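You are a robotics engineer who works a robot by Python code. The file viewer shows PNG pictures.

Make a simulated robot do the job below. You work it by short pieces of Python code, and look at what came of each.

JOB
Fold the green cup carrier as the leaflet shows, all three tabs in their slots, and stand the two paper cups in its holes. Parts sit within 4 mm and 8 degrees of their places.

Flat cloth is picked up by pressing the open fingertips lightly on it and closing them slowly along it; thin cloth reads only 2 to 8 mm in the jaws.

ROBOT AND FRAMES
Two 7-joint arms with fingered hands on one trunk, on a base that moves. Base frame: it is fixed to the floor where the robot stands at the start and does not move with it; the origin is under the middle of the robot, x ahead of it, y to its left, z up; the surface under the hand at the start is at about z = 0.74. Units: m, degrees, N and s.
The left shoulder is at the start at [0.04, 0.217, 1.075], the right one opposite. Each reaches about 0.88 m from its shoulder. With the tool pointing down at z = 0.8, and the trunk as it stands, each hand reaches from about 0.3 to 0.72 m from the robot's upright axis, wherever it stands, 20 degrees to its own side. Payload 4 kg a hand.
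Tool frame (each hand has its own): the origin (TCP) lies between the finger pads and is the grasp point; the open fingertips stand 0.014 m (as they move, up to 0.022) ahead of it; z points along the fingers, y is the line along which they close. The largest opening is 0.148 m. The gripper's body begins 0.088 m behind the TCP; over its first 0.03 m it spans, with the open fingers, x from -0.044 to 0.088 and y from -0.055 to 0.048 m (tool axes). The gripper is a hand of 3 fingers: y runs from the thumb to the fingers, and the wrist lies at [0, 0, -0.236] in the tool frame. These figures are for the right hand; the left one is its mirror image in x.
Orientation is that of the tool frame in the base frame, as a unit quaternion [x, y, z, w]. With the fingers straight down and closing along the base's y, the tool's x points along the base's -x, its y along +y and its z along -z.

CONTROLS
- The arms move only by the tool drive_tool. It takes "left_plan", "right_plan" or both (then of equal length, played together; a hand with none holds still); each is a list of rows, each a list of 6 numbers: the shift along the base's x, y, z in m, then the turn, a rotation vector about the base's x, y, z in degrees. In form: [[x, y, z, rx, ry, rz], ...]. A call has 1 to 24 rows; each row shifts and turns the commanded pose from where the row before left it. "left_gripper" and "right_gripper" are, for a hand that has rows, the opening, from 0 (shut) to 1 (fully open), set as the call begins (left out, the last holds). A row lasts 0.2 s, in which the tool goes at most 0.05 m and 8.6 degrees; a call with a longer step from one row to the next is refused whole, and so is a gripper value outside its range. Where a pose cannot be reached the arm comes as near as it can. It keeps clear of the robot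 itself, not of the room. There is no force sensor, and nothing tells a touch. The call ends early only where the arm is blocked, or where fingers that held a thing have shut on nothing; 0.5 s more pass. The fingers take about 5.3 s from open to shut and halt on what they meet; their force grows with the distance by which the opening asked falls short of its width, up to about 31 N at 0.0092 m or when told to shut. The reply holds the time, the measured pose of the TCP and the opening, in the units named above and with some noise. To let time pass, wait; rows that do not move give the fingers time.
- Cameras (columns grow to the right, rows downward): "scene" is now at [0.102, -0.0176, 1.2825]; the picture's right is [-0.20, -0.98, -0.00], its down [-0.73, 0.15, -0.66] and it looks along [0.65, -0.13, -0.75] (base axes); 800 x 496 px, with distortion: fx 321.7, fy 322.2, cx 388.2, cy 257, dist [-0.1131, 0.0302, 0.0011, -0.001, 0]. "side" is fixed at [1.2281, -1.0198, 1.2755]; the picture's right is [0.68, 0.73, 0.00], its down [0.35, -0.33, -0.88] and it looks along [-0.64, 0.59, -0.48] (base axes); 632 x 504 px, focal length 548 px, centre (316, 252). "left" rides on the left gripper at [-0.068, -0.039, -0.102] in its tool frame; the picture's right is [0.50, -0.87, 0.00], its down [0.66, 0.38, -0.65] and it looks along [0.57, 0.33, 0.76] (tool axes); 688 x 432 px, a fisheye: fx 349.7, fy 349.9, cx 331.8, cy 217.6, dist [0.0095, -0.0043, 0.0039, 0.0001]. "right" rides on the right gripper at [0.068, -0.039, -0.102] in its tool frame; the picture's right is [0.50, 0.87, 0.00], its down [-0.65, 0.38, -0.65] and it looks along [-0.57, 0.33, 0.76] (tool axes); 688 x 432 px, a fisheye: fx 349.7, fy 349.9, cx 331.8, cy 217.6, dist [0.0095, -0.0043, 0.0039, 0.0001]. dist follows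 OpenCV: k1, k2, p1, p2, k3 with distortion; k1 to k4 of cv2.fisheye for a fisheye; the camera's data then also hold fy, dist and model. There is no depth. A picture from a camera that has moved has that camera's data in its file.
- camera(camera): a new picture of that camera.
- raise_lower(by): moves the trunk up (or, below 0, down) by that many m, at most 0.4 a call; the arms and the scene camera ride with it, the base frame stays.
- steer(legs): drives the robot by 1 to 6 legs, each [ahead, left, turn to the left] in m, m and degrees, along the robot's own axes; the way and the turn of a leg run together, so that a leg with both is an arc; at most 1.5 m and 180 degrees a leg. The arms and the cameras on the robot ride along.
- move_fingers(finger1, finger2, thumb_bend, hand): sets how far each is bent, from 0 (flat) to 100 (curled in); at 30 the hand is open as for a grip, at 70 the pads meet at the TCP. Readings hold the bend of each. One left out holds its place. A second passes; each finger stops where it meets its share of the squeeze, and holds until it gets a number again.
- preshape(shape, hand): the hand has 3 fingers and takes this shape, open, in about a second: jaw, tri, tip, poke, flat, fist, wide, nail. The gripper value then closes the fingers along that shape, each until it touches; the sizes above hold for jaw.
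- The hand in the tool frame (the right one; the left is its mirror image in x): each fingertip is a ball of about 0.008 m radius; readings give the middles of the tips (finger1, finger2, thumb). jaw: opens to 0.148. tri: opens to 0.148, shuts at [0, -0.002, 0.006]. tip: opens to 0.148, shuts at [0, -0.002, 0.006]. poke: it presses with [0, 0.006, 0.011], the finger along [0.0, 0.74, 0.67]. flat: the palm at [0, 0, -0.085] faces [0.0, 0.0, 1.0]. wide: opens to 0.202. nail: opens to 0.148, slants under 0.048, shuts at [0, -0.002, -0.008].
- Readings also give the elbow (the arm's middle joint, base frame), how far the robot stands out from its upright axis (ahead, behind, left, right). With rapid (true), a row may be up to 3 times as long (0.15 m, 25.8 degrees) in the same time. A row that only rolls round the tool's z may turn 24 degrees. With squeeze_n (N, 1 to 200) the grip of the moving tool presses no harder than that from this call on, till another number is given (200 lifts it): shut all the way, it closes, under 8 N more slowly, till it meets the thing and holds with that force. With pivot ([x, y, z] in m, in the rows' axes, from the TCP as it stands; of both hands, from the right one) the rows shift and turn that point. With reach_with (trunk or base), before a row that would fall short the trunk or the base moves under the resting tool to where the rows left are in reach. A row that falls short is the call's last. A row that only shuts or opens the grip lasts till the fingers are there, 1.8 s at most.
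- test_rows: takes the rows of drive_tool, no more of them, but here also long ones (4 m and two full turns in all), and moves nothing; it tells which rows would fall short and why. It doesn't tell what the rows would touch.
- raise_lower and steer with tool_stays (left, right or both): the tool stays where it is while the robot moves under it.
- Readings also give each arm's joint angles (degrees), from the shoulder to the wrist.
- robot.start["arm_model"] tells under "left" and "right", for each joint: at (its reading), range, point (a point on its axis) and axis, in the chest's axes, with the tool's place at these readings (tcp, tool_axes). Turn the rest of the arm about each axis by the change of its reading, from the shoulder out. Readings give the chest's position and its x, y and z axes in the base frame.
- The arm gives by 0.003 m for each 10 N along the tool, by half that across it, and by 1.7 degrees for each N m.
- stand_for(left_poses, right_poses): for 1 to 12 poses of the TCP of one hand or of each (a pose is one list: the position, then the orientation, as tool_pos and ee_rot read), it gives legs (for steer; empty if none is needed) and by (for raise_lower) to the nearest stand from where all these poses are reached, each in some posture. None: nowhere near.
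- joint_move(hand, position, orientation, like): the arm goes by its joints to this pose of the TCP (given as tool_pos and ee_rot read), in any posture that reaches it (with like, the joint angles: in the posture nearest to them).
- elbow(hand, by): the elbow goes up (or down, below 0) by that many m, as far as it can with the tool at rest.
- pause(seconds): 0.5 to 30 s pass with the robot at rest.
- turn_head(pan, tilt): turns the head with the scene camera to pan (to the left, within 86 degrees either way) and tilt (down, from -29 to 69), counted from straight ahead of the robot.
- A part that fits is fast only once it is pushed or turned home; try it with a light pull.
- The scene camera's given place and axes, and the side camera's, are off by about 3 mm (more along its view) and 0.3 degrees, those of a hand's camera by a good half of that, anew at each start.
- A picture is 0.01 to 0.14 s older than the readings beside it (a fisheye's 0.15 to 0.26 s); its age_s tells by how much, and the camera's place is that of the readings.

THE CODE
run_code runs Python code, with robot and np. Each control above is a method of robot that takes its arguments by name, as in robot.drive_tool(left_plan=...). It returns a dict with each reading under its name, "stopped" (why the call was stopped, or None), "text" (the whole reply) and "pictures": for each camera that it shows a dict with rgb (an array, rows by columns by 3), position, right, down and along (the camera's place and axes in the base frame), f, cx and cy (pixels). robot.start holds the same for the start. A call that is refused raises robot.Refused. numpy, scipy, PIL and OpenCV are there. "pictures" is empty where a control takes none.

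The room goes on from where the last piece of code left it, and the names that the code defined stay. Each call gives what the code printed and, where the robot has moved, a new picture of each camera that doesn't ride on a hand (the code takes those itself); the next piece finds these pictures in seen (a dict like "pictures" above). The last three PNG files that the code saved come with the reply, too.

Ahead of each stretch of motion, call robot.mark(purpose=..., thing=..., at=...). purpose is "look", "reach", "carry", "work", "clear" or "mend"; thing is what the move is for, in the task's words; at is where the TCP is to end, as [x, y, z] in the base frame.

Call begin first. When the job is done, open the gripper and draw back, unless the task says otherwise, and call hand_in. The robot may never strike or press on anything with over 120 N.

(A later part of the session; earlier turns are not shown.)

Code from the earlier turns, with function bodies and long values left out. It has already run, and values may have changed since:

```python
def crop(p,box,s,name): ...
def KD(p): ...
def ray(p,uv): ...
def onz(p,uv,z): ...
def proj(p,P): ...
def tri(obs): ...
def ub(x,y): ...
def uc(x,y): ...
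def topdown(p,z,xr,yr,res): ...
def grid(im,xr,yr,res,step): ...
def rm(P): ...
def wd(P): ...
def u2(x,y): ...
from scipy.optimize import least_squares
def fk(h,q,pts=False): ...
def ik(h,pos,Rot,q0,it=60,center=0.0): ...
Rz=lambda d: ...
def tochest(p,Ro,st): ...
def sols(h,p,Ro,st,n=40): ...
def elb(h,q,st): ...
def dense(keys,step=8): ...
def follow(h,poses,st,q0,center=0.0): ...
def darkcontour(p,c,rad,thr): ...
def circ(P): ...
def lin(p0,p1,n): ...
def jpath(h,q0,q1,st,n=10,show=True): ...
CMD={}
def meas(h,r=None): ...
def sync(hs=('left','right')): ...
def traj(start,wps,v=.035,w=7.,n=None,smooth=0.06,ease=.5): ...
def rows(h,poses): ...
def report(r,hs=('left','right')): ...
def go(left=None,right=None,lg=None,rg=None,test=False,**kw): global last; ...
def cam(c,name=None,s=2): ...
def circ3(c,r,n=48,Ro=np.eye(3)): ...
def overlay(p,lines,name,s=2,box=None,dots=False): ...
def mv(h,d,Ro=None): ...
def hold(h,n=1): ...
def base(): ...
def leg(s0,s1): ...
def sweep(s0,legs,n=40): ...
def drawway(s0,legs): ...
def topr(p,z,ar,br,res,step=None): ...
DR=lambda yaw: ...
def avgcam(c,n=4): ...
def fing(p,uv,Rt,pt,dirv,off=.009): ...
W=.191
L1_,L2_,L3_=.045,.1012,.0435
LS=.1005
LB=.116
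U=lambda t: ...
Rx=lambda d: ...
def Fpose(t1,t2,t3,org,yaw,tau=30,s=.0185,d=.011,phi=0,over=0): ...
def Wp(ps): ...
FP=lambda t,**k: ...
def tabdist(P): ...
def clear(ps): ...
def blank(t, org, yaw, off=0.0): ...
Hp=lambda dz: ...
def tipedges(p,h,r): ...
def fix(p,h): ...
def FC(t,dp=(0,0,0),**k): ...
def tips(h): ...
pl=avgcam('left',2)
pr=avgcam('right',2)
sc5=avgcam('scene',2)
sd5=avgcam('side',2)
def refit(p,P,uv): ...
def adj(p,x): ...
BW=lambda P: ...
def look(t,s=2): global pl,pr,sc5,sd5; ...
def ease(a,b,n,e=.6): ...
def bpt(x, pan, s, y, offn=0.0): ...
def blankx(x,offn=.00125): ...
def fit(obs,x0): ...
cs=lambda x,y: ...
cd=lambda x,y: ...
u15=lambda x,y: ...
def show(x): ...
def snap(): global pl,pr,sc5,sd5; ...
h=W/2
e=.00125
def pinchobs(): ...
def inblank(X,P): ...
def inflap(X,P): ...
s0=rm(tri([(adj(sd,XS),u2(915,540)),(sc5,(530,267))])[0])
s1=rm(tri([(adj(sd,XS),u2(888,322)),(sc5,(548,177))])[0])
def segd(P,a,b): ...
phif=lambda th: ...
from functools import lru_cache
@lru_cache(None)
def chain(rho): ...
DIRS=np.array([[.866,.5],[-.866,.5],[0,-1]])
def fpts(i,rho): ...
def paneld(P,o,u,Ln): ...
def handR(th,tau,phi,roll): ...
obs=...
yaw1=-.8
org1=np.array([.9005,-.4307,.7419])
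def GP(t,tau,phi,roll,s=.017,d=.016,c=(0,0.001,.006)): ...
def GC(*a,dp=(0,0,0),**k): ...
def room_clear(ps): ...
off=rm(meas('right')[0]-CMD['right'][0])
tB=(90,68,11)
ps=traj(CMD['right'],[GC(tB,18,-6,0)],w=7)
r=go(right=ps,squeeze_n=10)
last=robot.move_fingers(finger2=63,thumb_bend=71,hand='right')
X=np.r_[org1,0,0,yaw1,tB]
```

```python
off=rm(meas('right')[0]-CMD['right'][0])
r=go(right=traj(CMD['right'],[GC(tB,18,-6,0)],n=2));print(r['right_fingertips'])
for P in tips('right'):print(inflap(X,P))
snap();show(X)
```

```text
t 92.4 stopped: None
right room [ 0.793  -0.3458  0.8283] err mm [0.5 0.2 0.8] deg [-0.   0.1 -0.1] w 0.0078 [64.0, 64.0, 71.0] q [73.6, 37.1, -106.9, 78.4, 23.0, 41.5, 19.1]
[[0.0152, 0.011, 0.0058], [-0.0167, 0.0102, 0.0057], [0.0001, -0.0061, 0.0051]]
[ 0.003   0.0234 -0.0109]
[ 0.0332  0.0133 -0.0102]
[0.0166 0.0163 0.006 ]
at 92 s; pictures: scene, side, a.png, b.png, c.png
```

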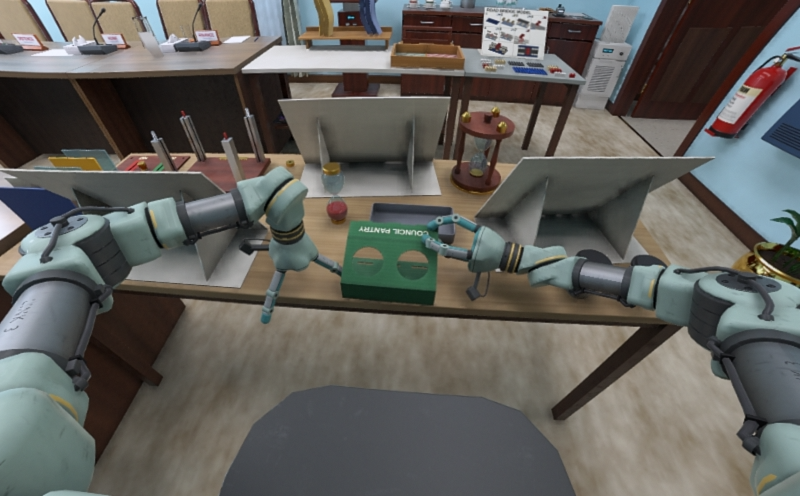

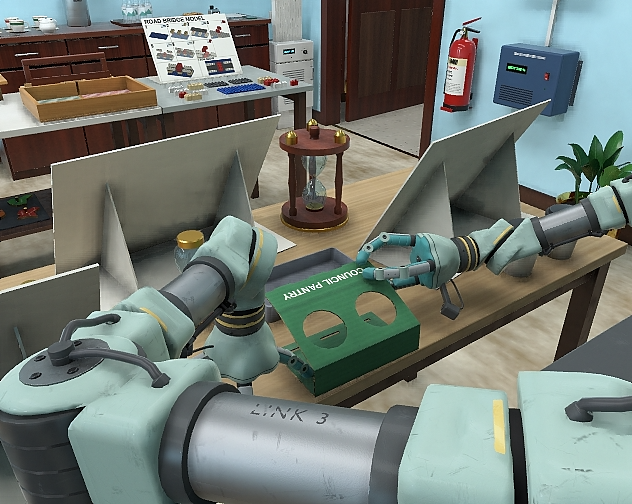

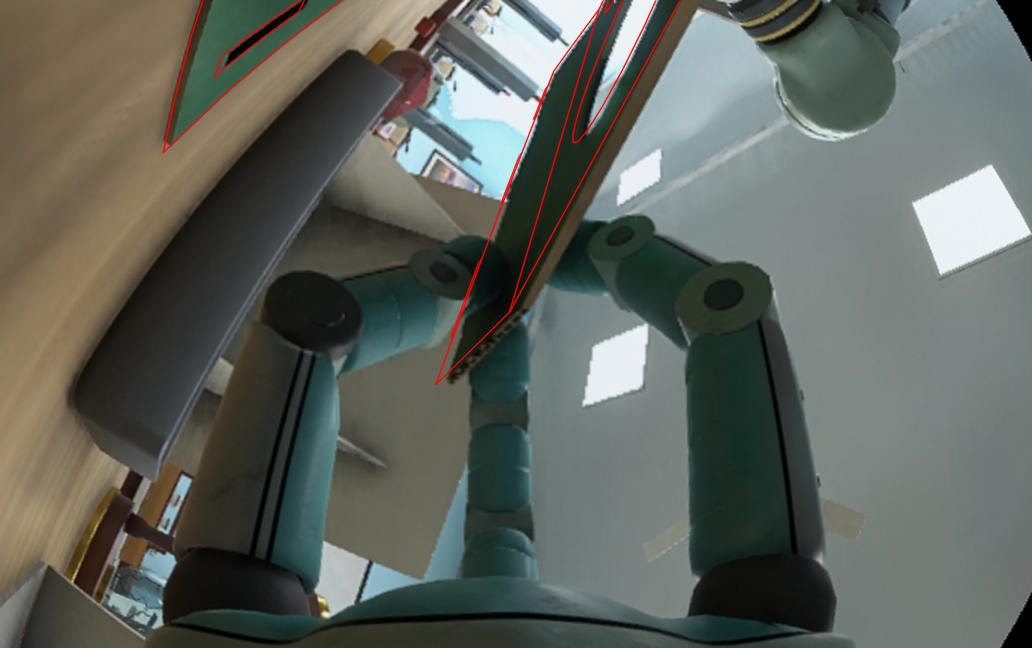

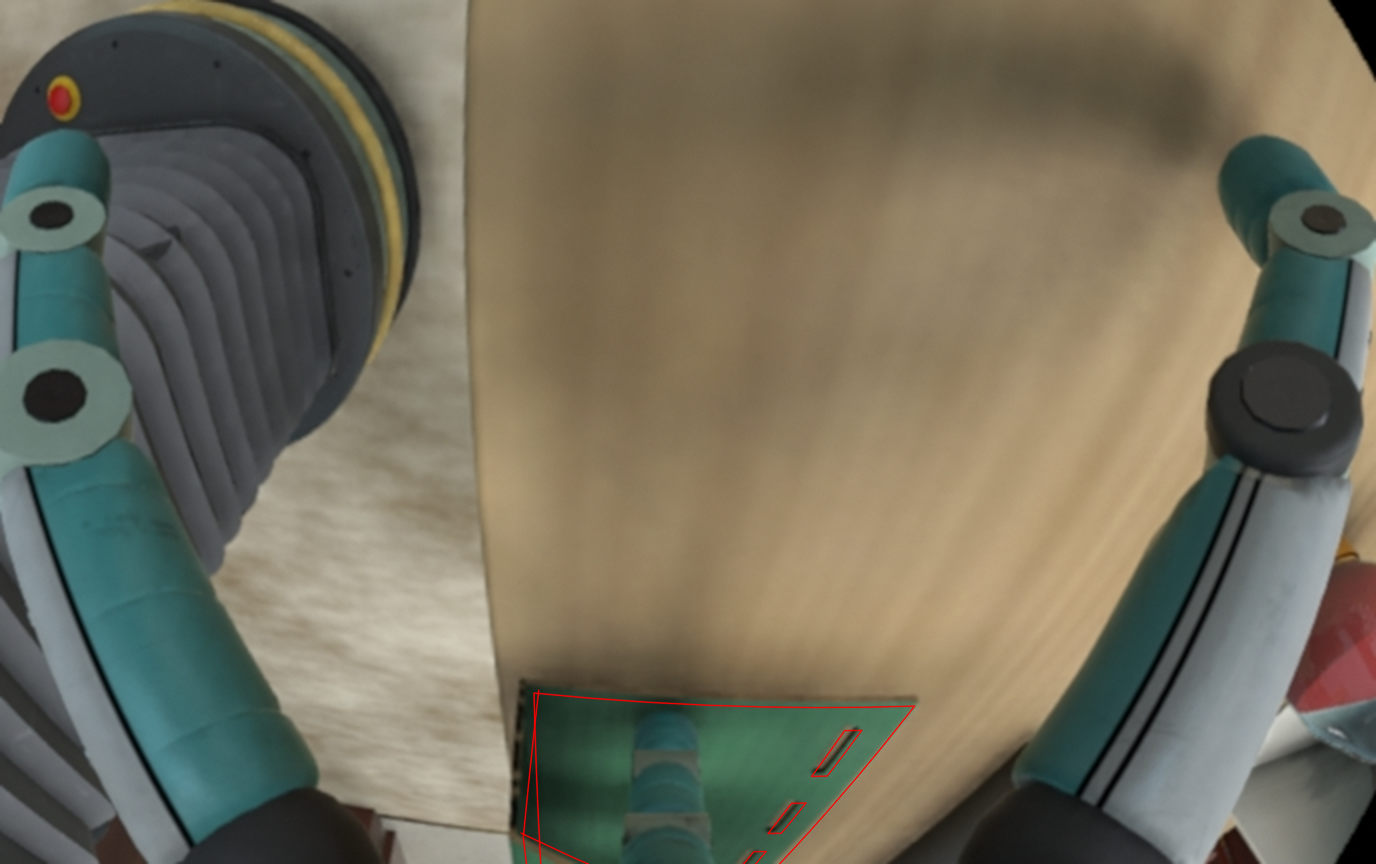

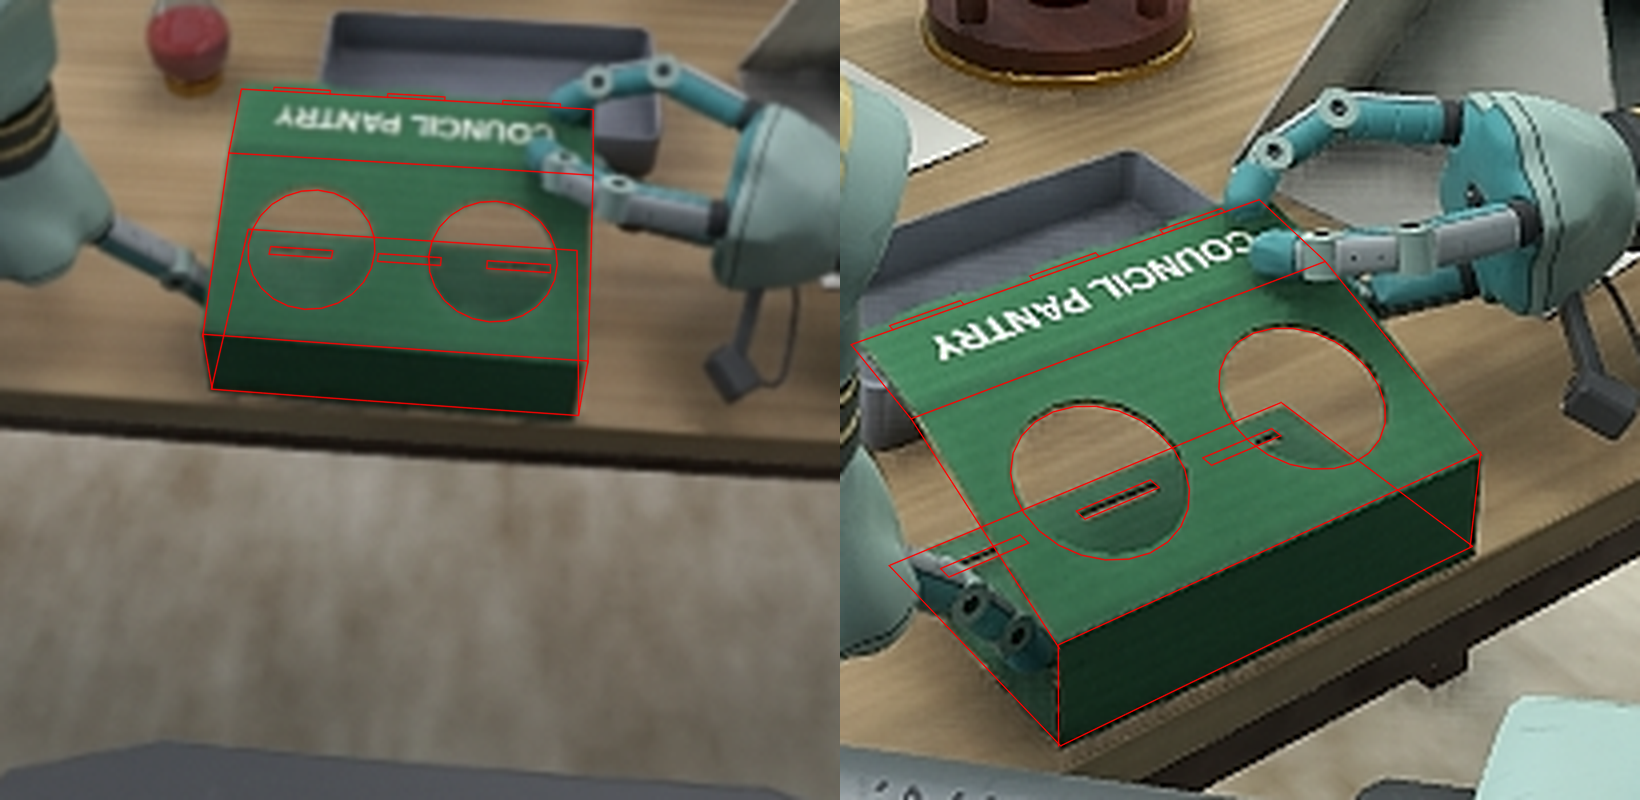

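```python
robot.mark(purpose='work',thing='fold the tab flap of the cup carrier down',at=GC((90,70,102),18,3,10)[0].tolist())
off=rm(meas('right')[0]-CMD['right'][0])
C2=(0,.002,.006)
gs=ease((90,68,11,-6,0),(90,68,19,-5,9),3,.3)+ease((90,68,19,-5,9),(90,71,52,-2,12),8,.4)
r=go(right=[GC(g[:3],18,g[3],g[4],c=C2,d=.0165) for g in gs]);print(r['right_fingertips'])
X=np.r_[org1,0,0,yaw1,gs[-1][:3]]
for P in tips('right'):print(inflap(X,P))
snap();show(X)
```

```text
t 95.3 stopped: None
right room [ 0.7953 -0.3461  0.811 ] err mm [ 1.2 -1.3  1.5] deg [-0.1 -0.1 -0. ] w 0.0078 [64.0, 63.0, 71.0] q [85.6, 31.8, -127.4, 75.3, 29.3, 47.4, 72.0]
[[0.0165, 0.01, 0.006], [-0.0157, 0.0144, 0.0052], [0.0001, -0.0061, 0.0051]]
[ 0.0024  0.0228 -0.0114]
[ 0.0329  0.0119 -0.009 ]
[0.014  0.0174 0.0077]
at 95 s; pictures: scene, side, a.png, b.png, c.png
```

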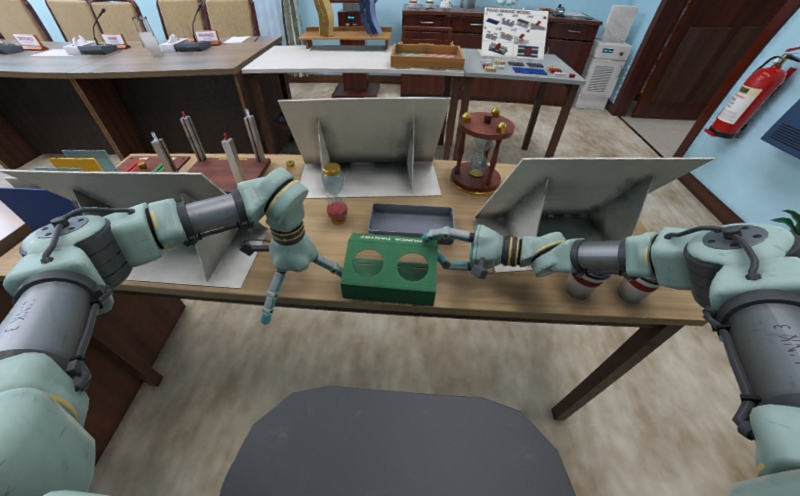

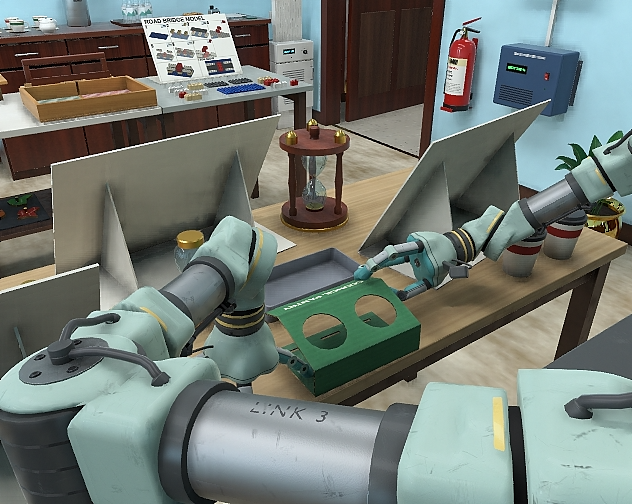

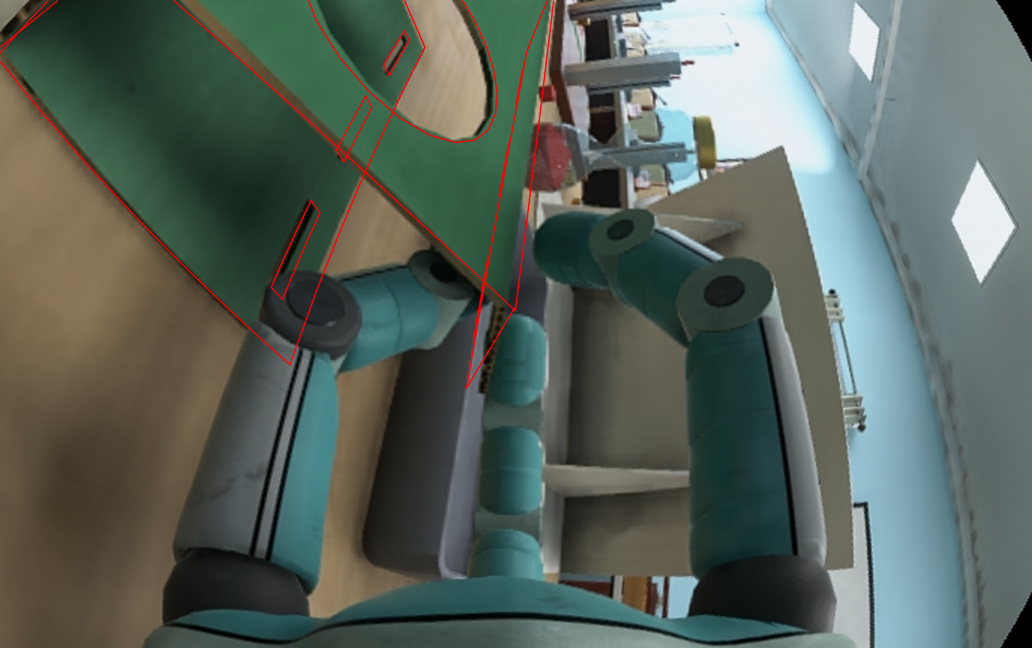

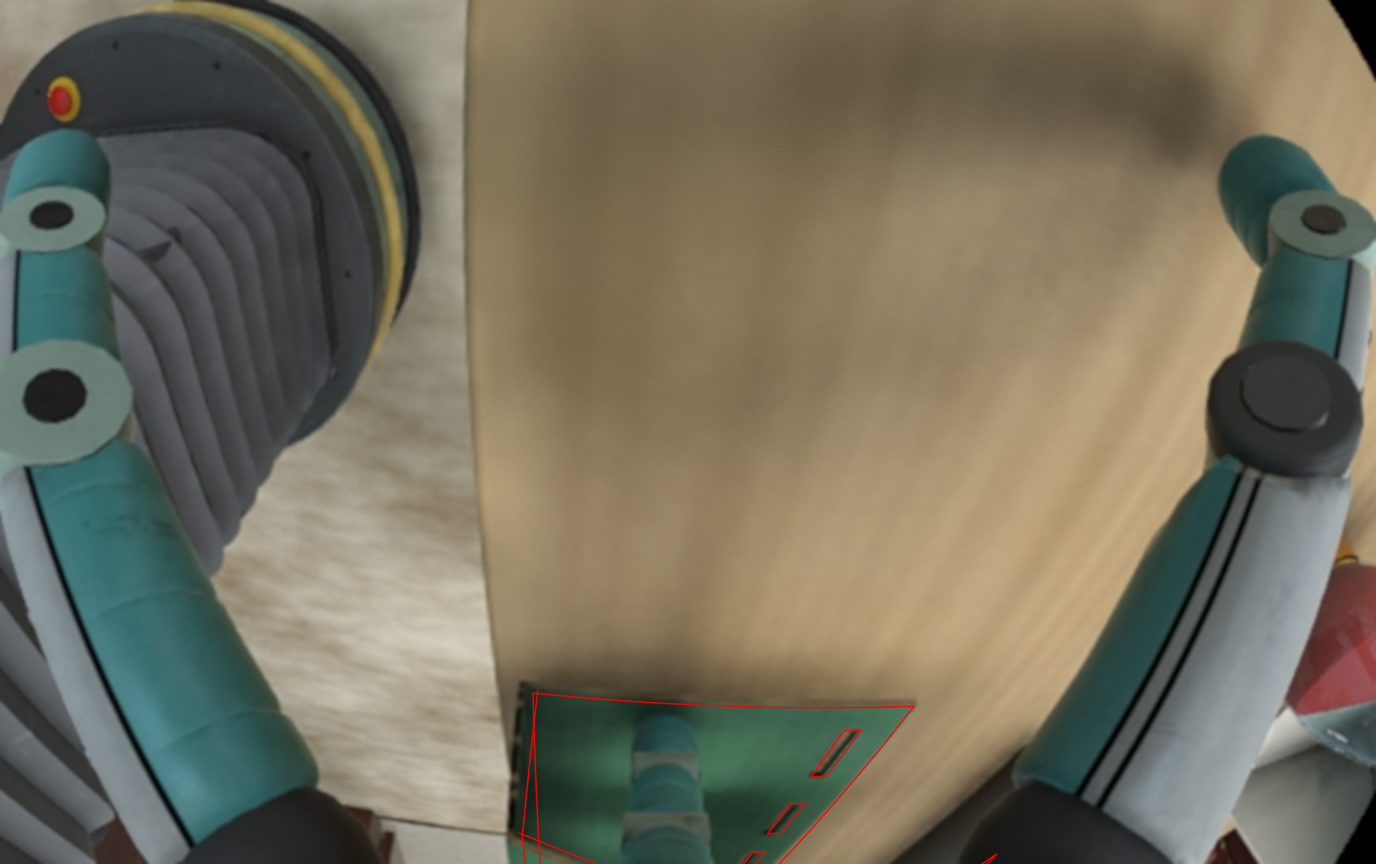

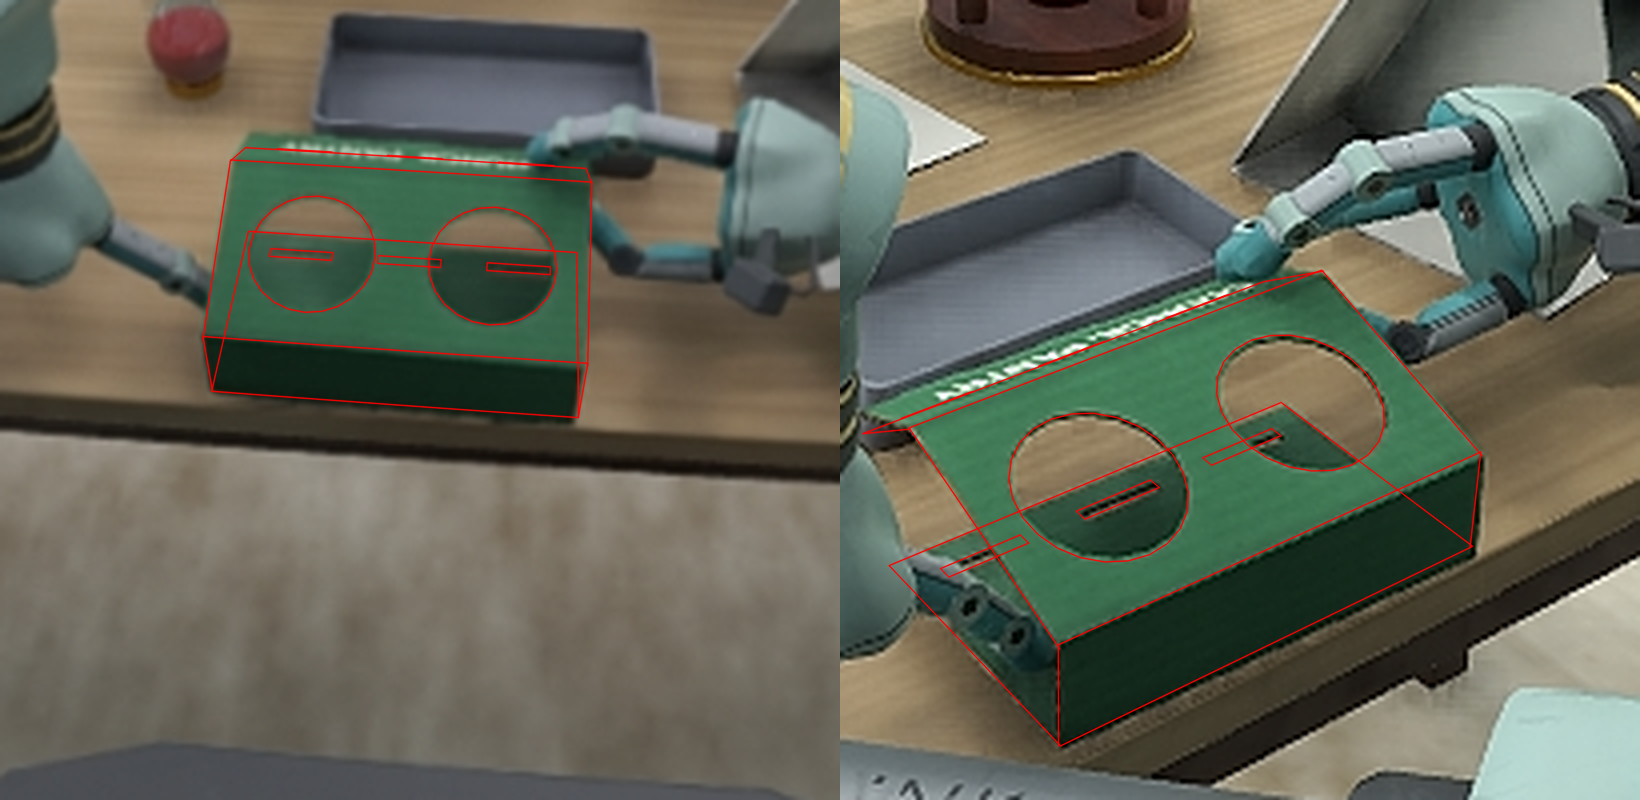

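```python
last=robot.move_fingers(thumb_bend=78,hand='right');print(last['right_fingertips'],last['right_bend']);report(last)
X=np.r_[org1,0,0,yaw1,95,62,62]
for P in tips('right'):print(inflap(X,P))
snap();show(X)
```

```text
[[0.0165, 0.01, 0.006], [-0.0154, 0.0162, 0.0066], [-0.0006, -0.0049, 0.0041]] [64.0, 62.0, 72.0]
t 96.5 stopped: None
left room [ 0.8719 -0.6194  0.7397] err mm [-1.   1.5  4.4] deg [ 1.8  0.3 -0.2] w 0.2005 [4.0, 4.0, 0.0] q [77.0, 40.2, -87.4, 93.9, -134.9, 104.4, 58.7]
right room [ 0.7953 -0.3462  0.8113] err mm [ 1.1 -1.4  1.8] deg [ 0.   0.  -0.1] w 0.0068 [64.0, 62.0, 72.0] q [85.6, 31.9, -127.3, 75.5, 29.4, 47.2, 72.0]
[ 0.004   0.0229 -0.006 ]
[ 0.035   0.0134 -0.0087]
[0.018  0.0163 0.0107]
at 97 s; pictures: scene, side, a.png, b.png, c.png
```

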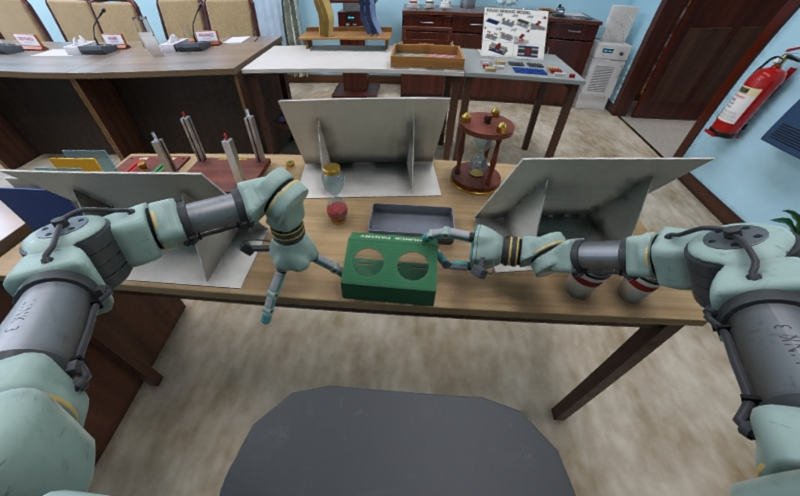

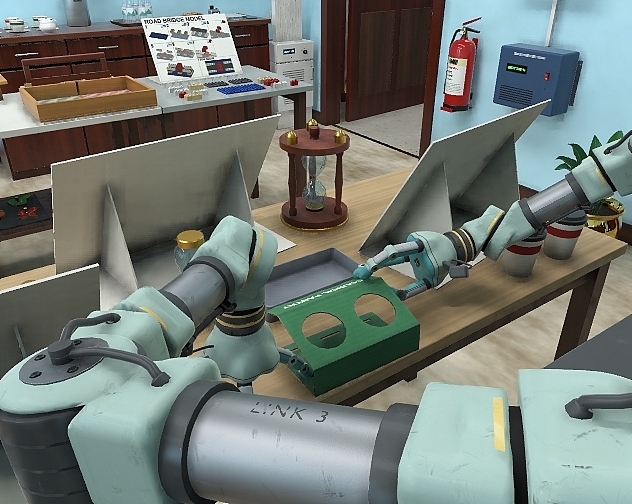

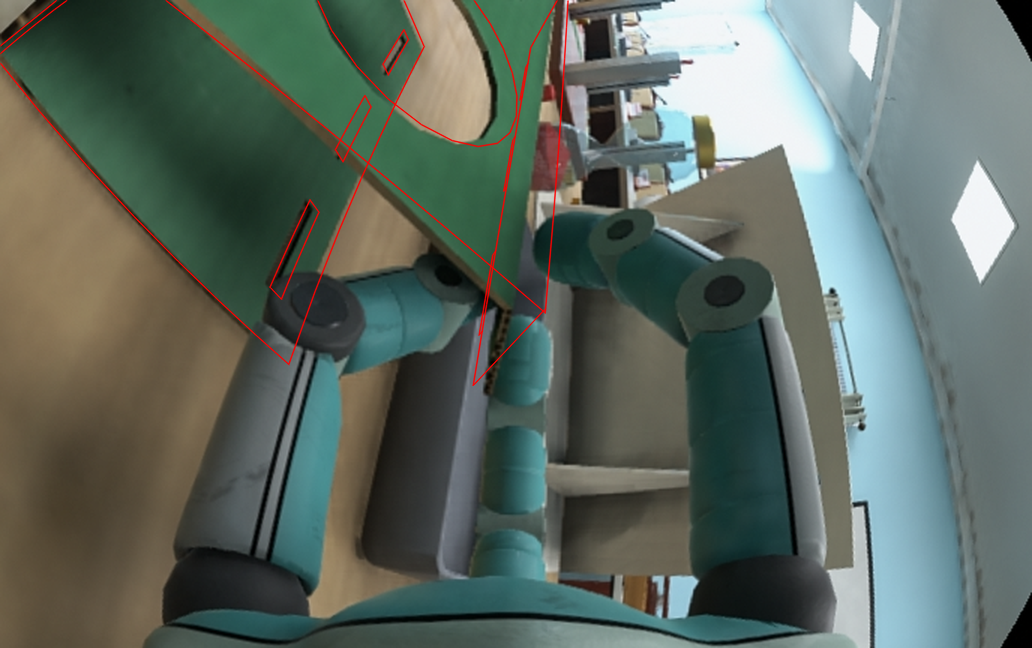

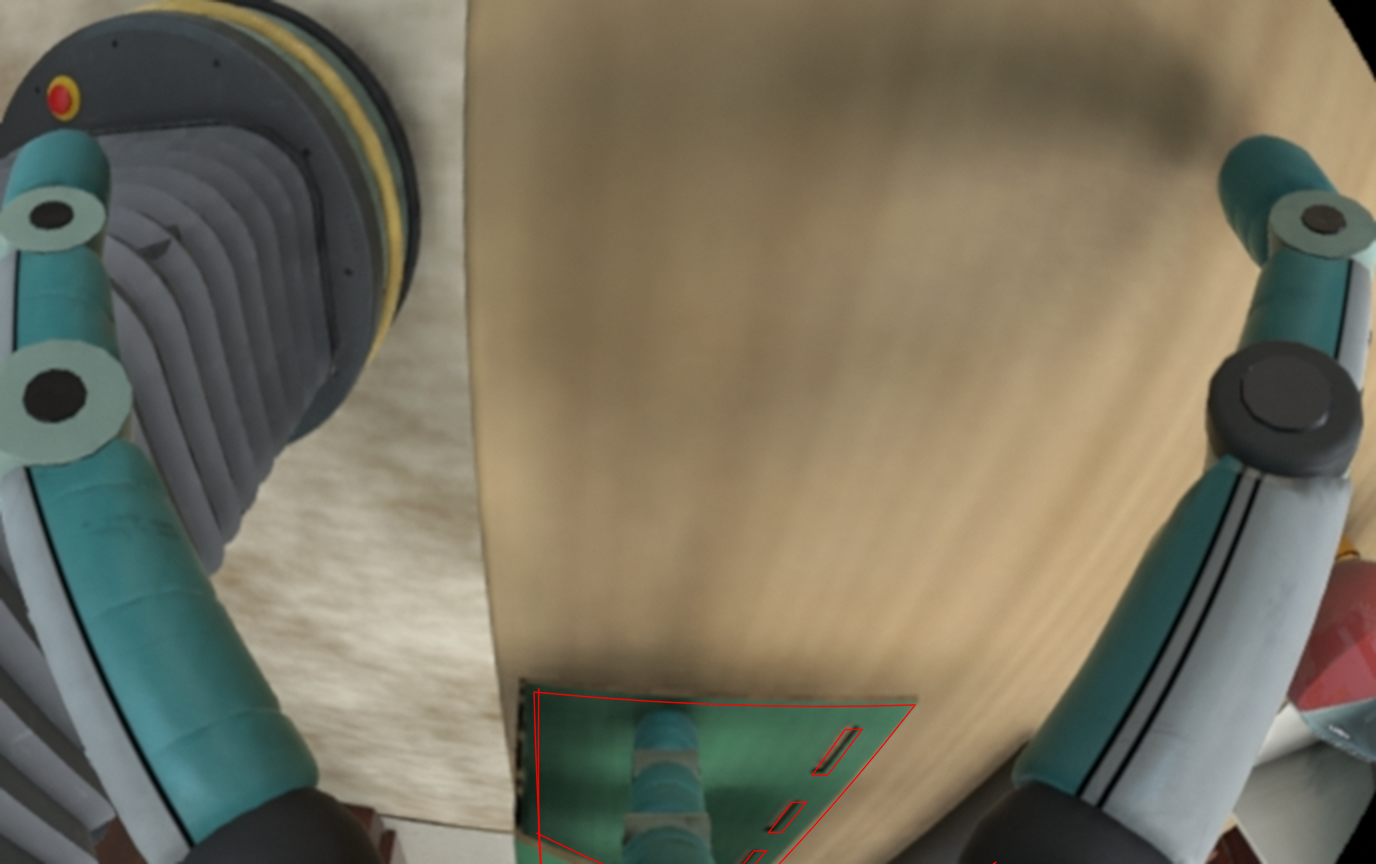

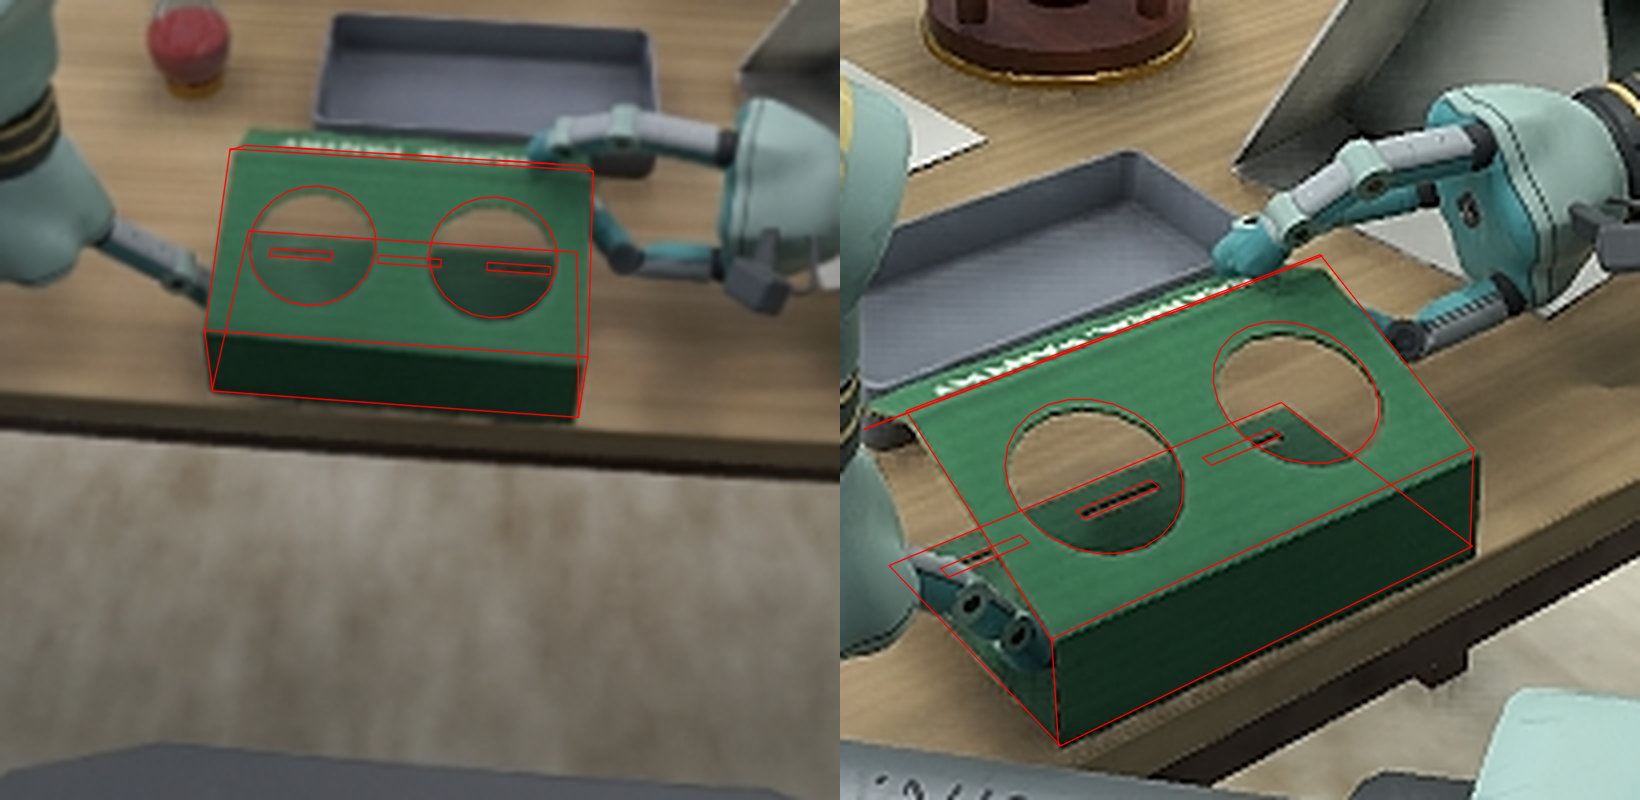

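```python
gs=ease((90,71,52,-2,12,18),(90,71,74,-1,12,15),6,.5)
r=go(right=[GC(g[:3],g[5],g[3],g[4],c=C2,d=.015) for g in gs],squeeze_n=18);print(r['right_fingertips'])
X=np.r_[org1,0,0,yaw1,90,72,64]
for P in tips('right'):print(inflap(X,P))
snap();show(X)
```

```text
t 98.2 stopped: None
right room [ 0.799  -0.3452  0.8067] err mm [ 0.5 -1.9  1. ] deg [-0.1  0.4 -0.2] w 0.0068 [64.0, 63.0, 72.0] q [85.2, 30.1, -126.7, 69.3, 16.8, 55.0, 100.4]
[[0.0165, 0.01, 0.006], [-0.0172, 0.0141, 0.0053], [-0.0006, -0.0049, 0.0041]]
[ 0.0029  0.021  -0.0115]
[ 0.0345  0.0115 -0.0036]
[0.0126 0.0154 0.0083]
at 98 s; pictures: scene, side, a.png, b.png, c.png
```

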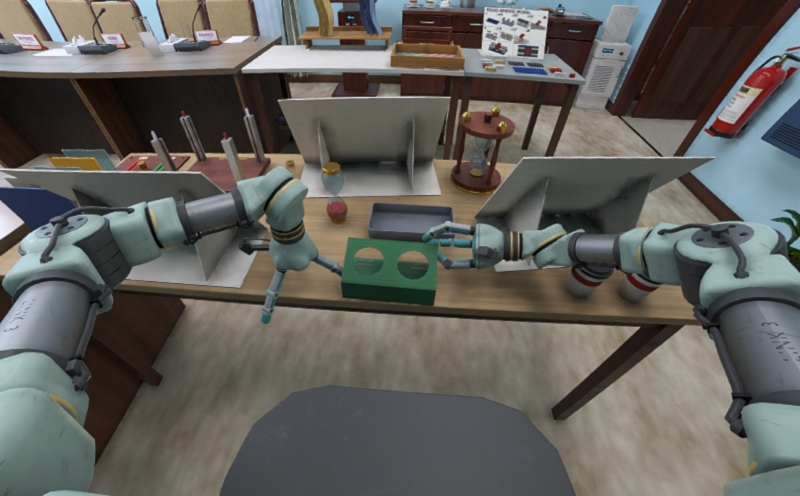

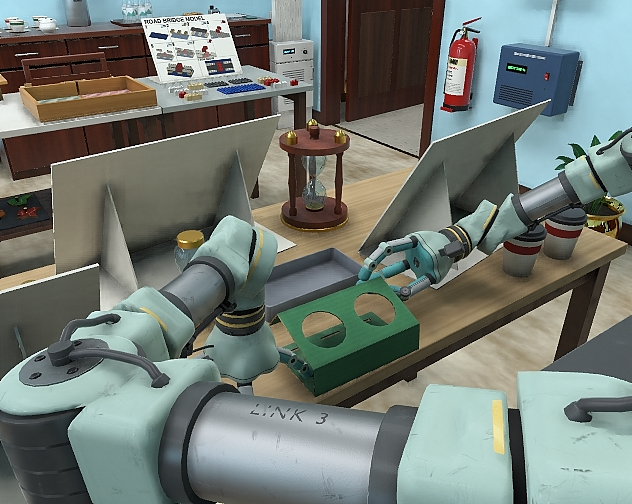

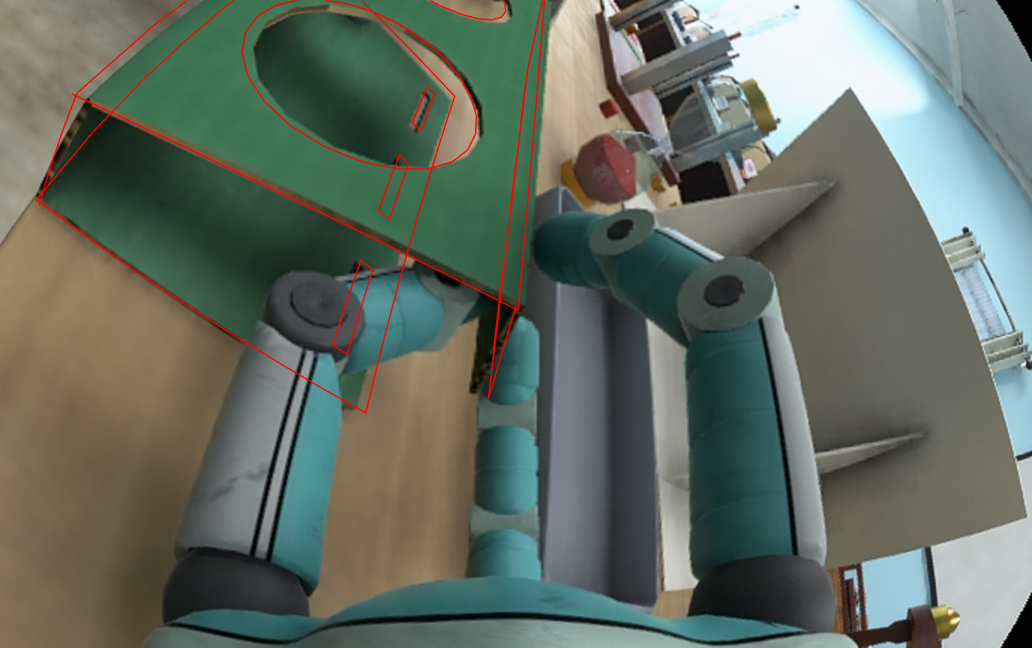

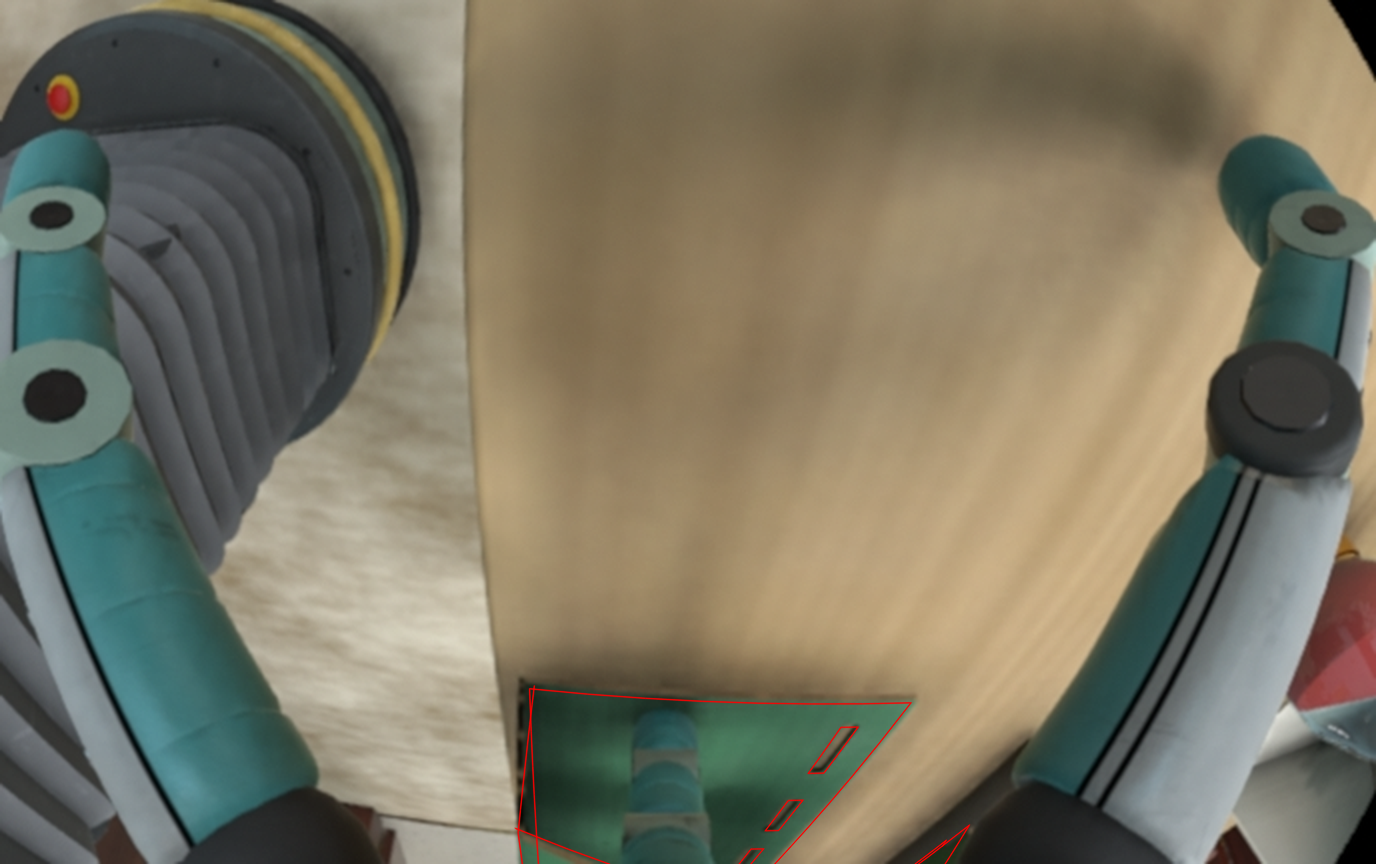

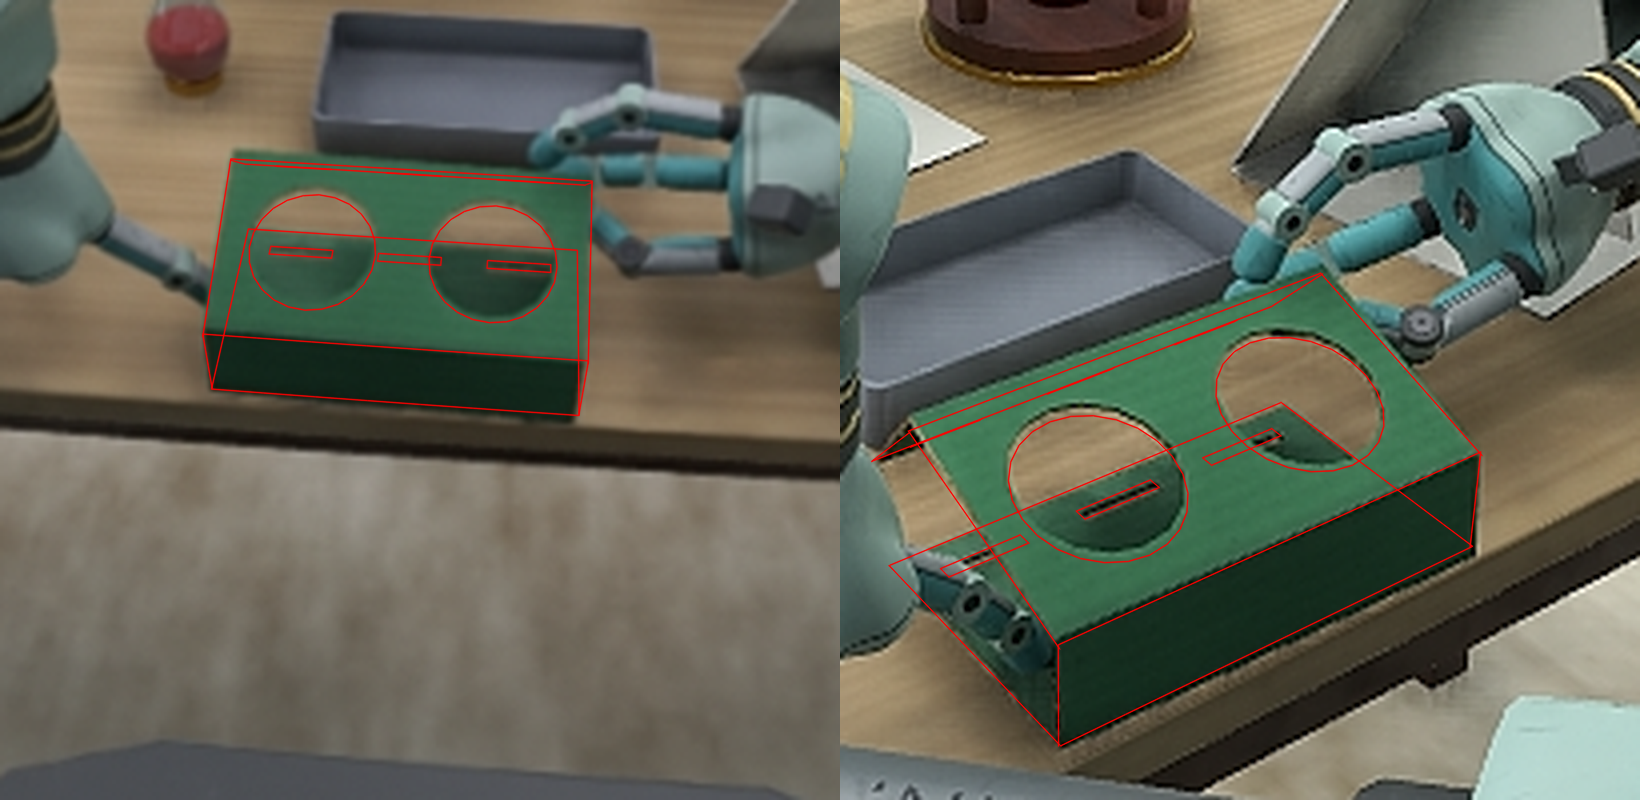

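```python
def fit(obs,x0,flat=True):
    wt=np.array([20,20,2000 if flat else 20,3 if flat else .03,3 if flat else .03,.03,.01,.01,.01])
    def f(x):return np.r_[np.concatenate([(proj(p,wd(bpt(x,*m)))[0]-uv)*np.linalg.norm(wd(bpt(x0,*m))-p['position'])/p['f']*1000 for p,m,uv in obs]),(x-x0)*wt]
    s=least_squares(f,x0,loss='soft_l1',x_scale=[.001]*3+[1]*6);print('fit',s.x,'res mm',s.fun[:-9].round(1));return s.x
obs=[(sd5,(0,0,h,-e),cd(1476,552)),(sd5,(0,0,-h,-e),cd(1062,748)),(sd5,(1,L1_,h,-e),cd(1479,451)),(sd5,(1,L1_,-h,-e),cd(1057,641)),(sd5,(0,-LS,0,e),cd(1118,501)),
(sd5,(2,L2_,-h,-e),cd(909,416)),(sd5,(3,L3_,-h,0),cd(878,462)),(sd5,(2,L2_/2,-.0462,-e),cd(1097,478)),(sd5,(2,L2_/2,.0462,-e),cd(1300,397)),
(pl,(0,-LB,-h,e),u2(913,699)),(pl,(0,0,-h,0),u2(526,686)),(pl,(0,-LS,-.0623,e),u2(835,749)),
(pr,(3,L3_,h,0),u15(474,392)),(pr,(3,0,h,0),u15(516,312)),(pr,(0,0,h,0),u15(40,198)),(pr,(2,0,h,0),u15(88,101))]
X=fit(obs,X)
def state(X):
    for P in tips('right'):print(inflap(X,P))
    pm,Rm=meas('right');T=inblank(X,rm(pm+fpts(2,-last['right_fingertips'][2][1])@Rm.T))
    print('thumb-top gap',paneld(T,L1_*U(X[6]),U(X[6]+X[7]),L2_).min()-.009,'tab tip',inblank(X,bpt(X,3,L3_+.0025,0)))
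state(X);show(X)
```

```text
fit [ 0.9006 -0.4309  0.7419 -0.3598 -0.3332 -0.9238 93.031  67.3442 74.6785] res mm [-1.8  0.4 -0.9  0.6  0.6  0.8  0.2  0.5 -0.1 -0.3 -0.8  0.3 -0.9  1.6 -0.1 -0.8 -0.6 -1.3 -0.7  1.   1.1 -0.  -1.2  0.6  0.3  1.2  3.2 -0.2 -1.6
  1.1 -1.8 -0.6]
[ 0.0013  0.0216 -0.0095]
[ 0.0338  0.0119 -0.007 ]
[0.0141 0.0158 0.0084]
thumb-top gap 0.002801134628407736 tab tip [-0.1241 -0.      0.0412]
at 98 s; pictures: a.png, b.png, c.png
```

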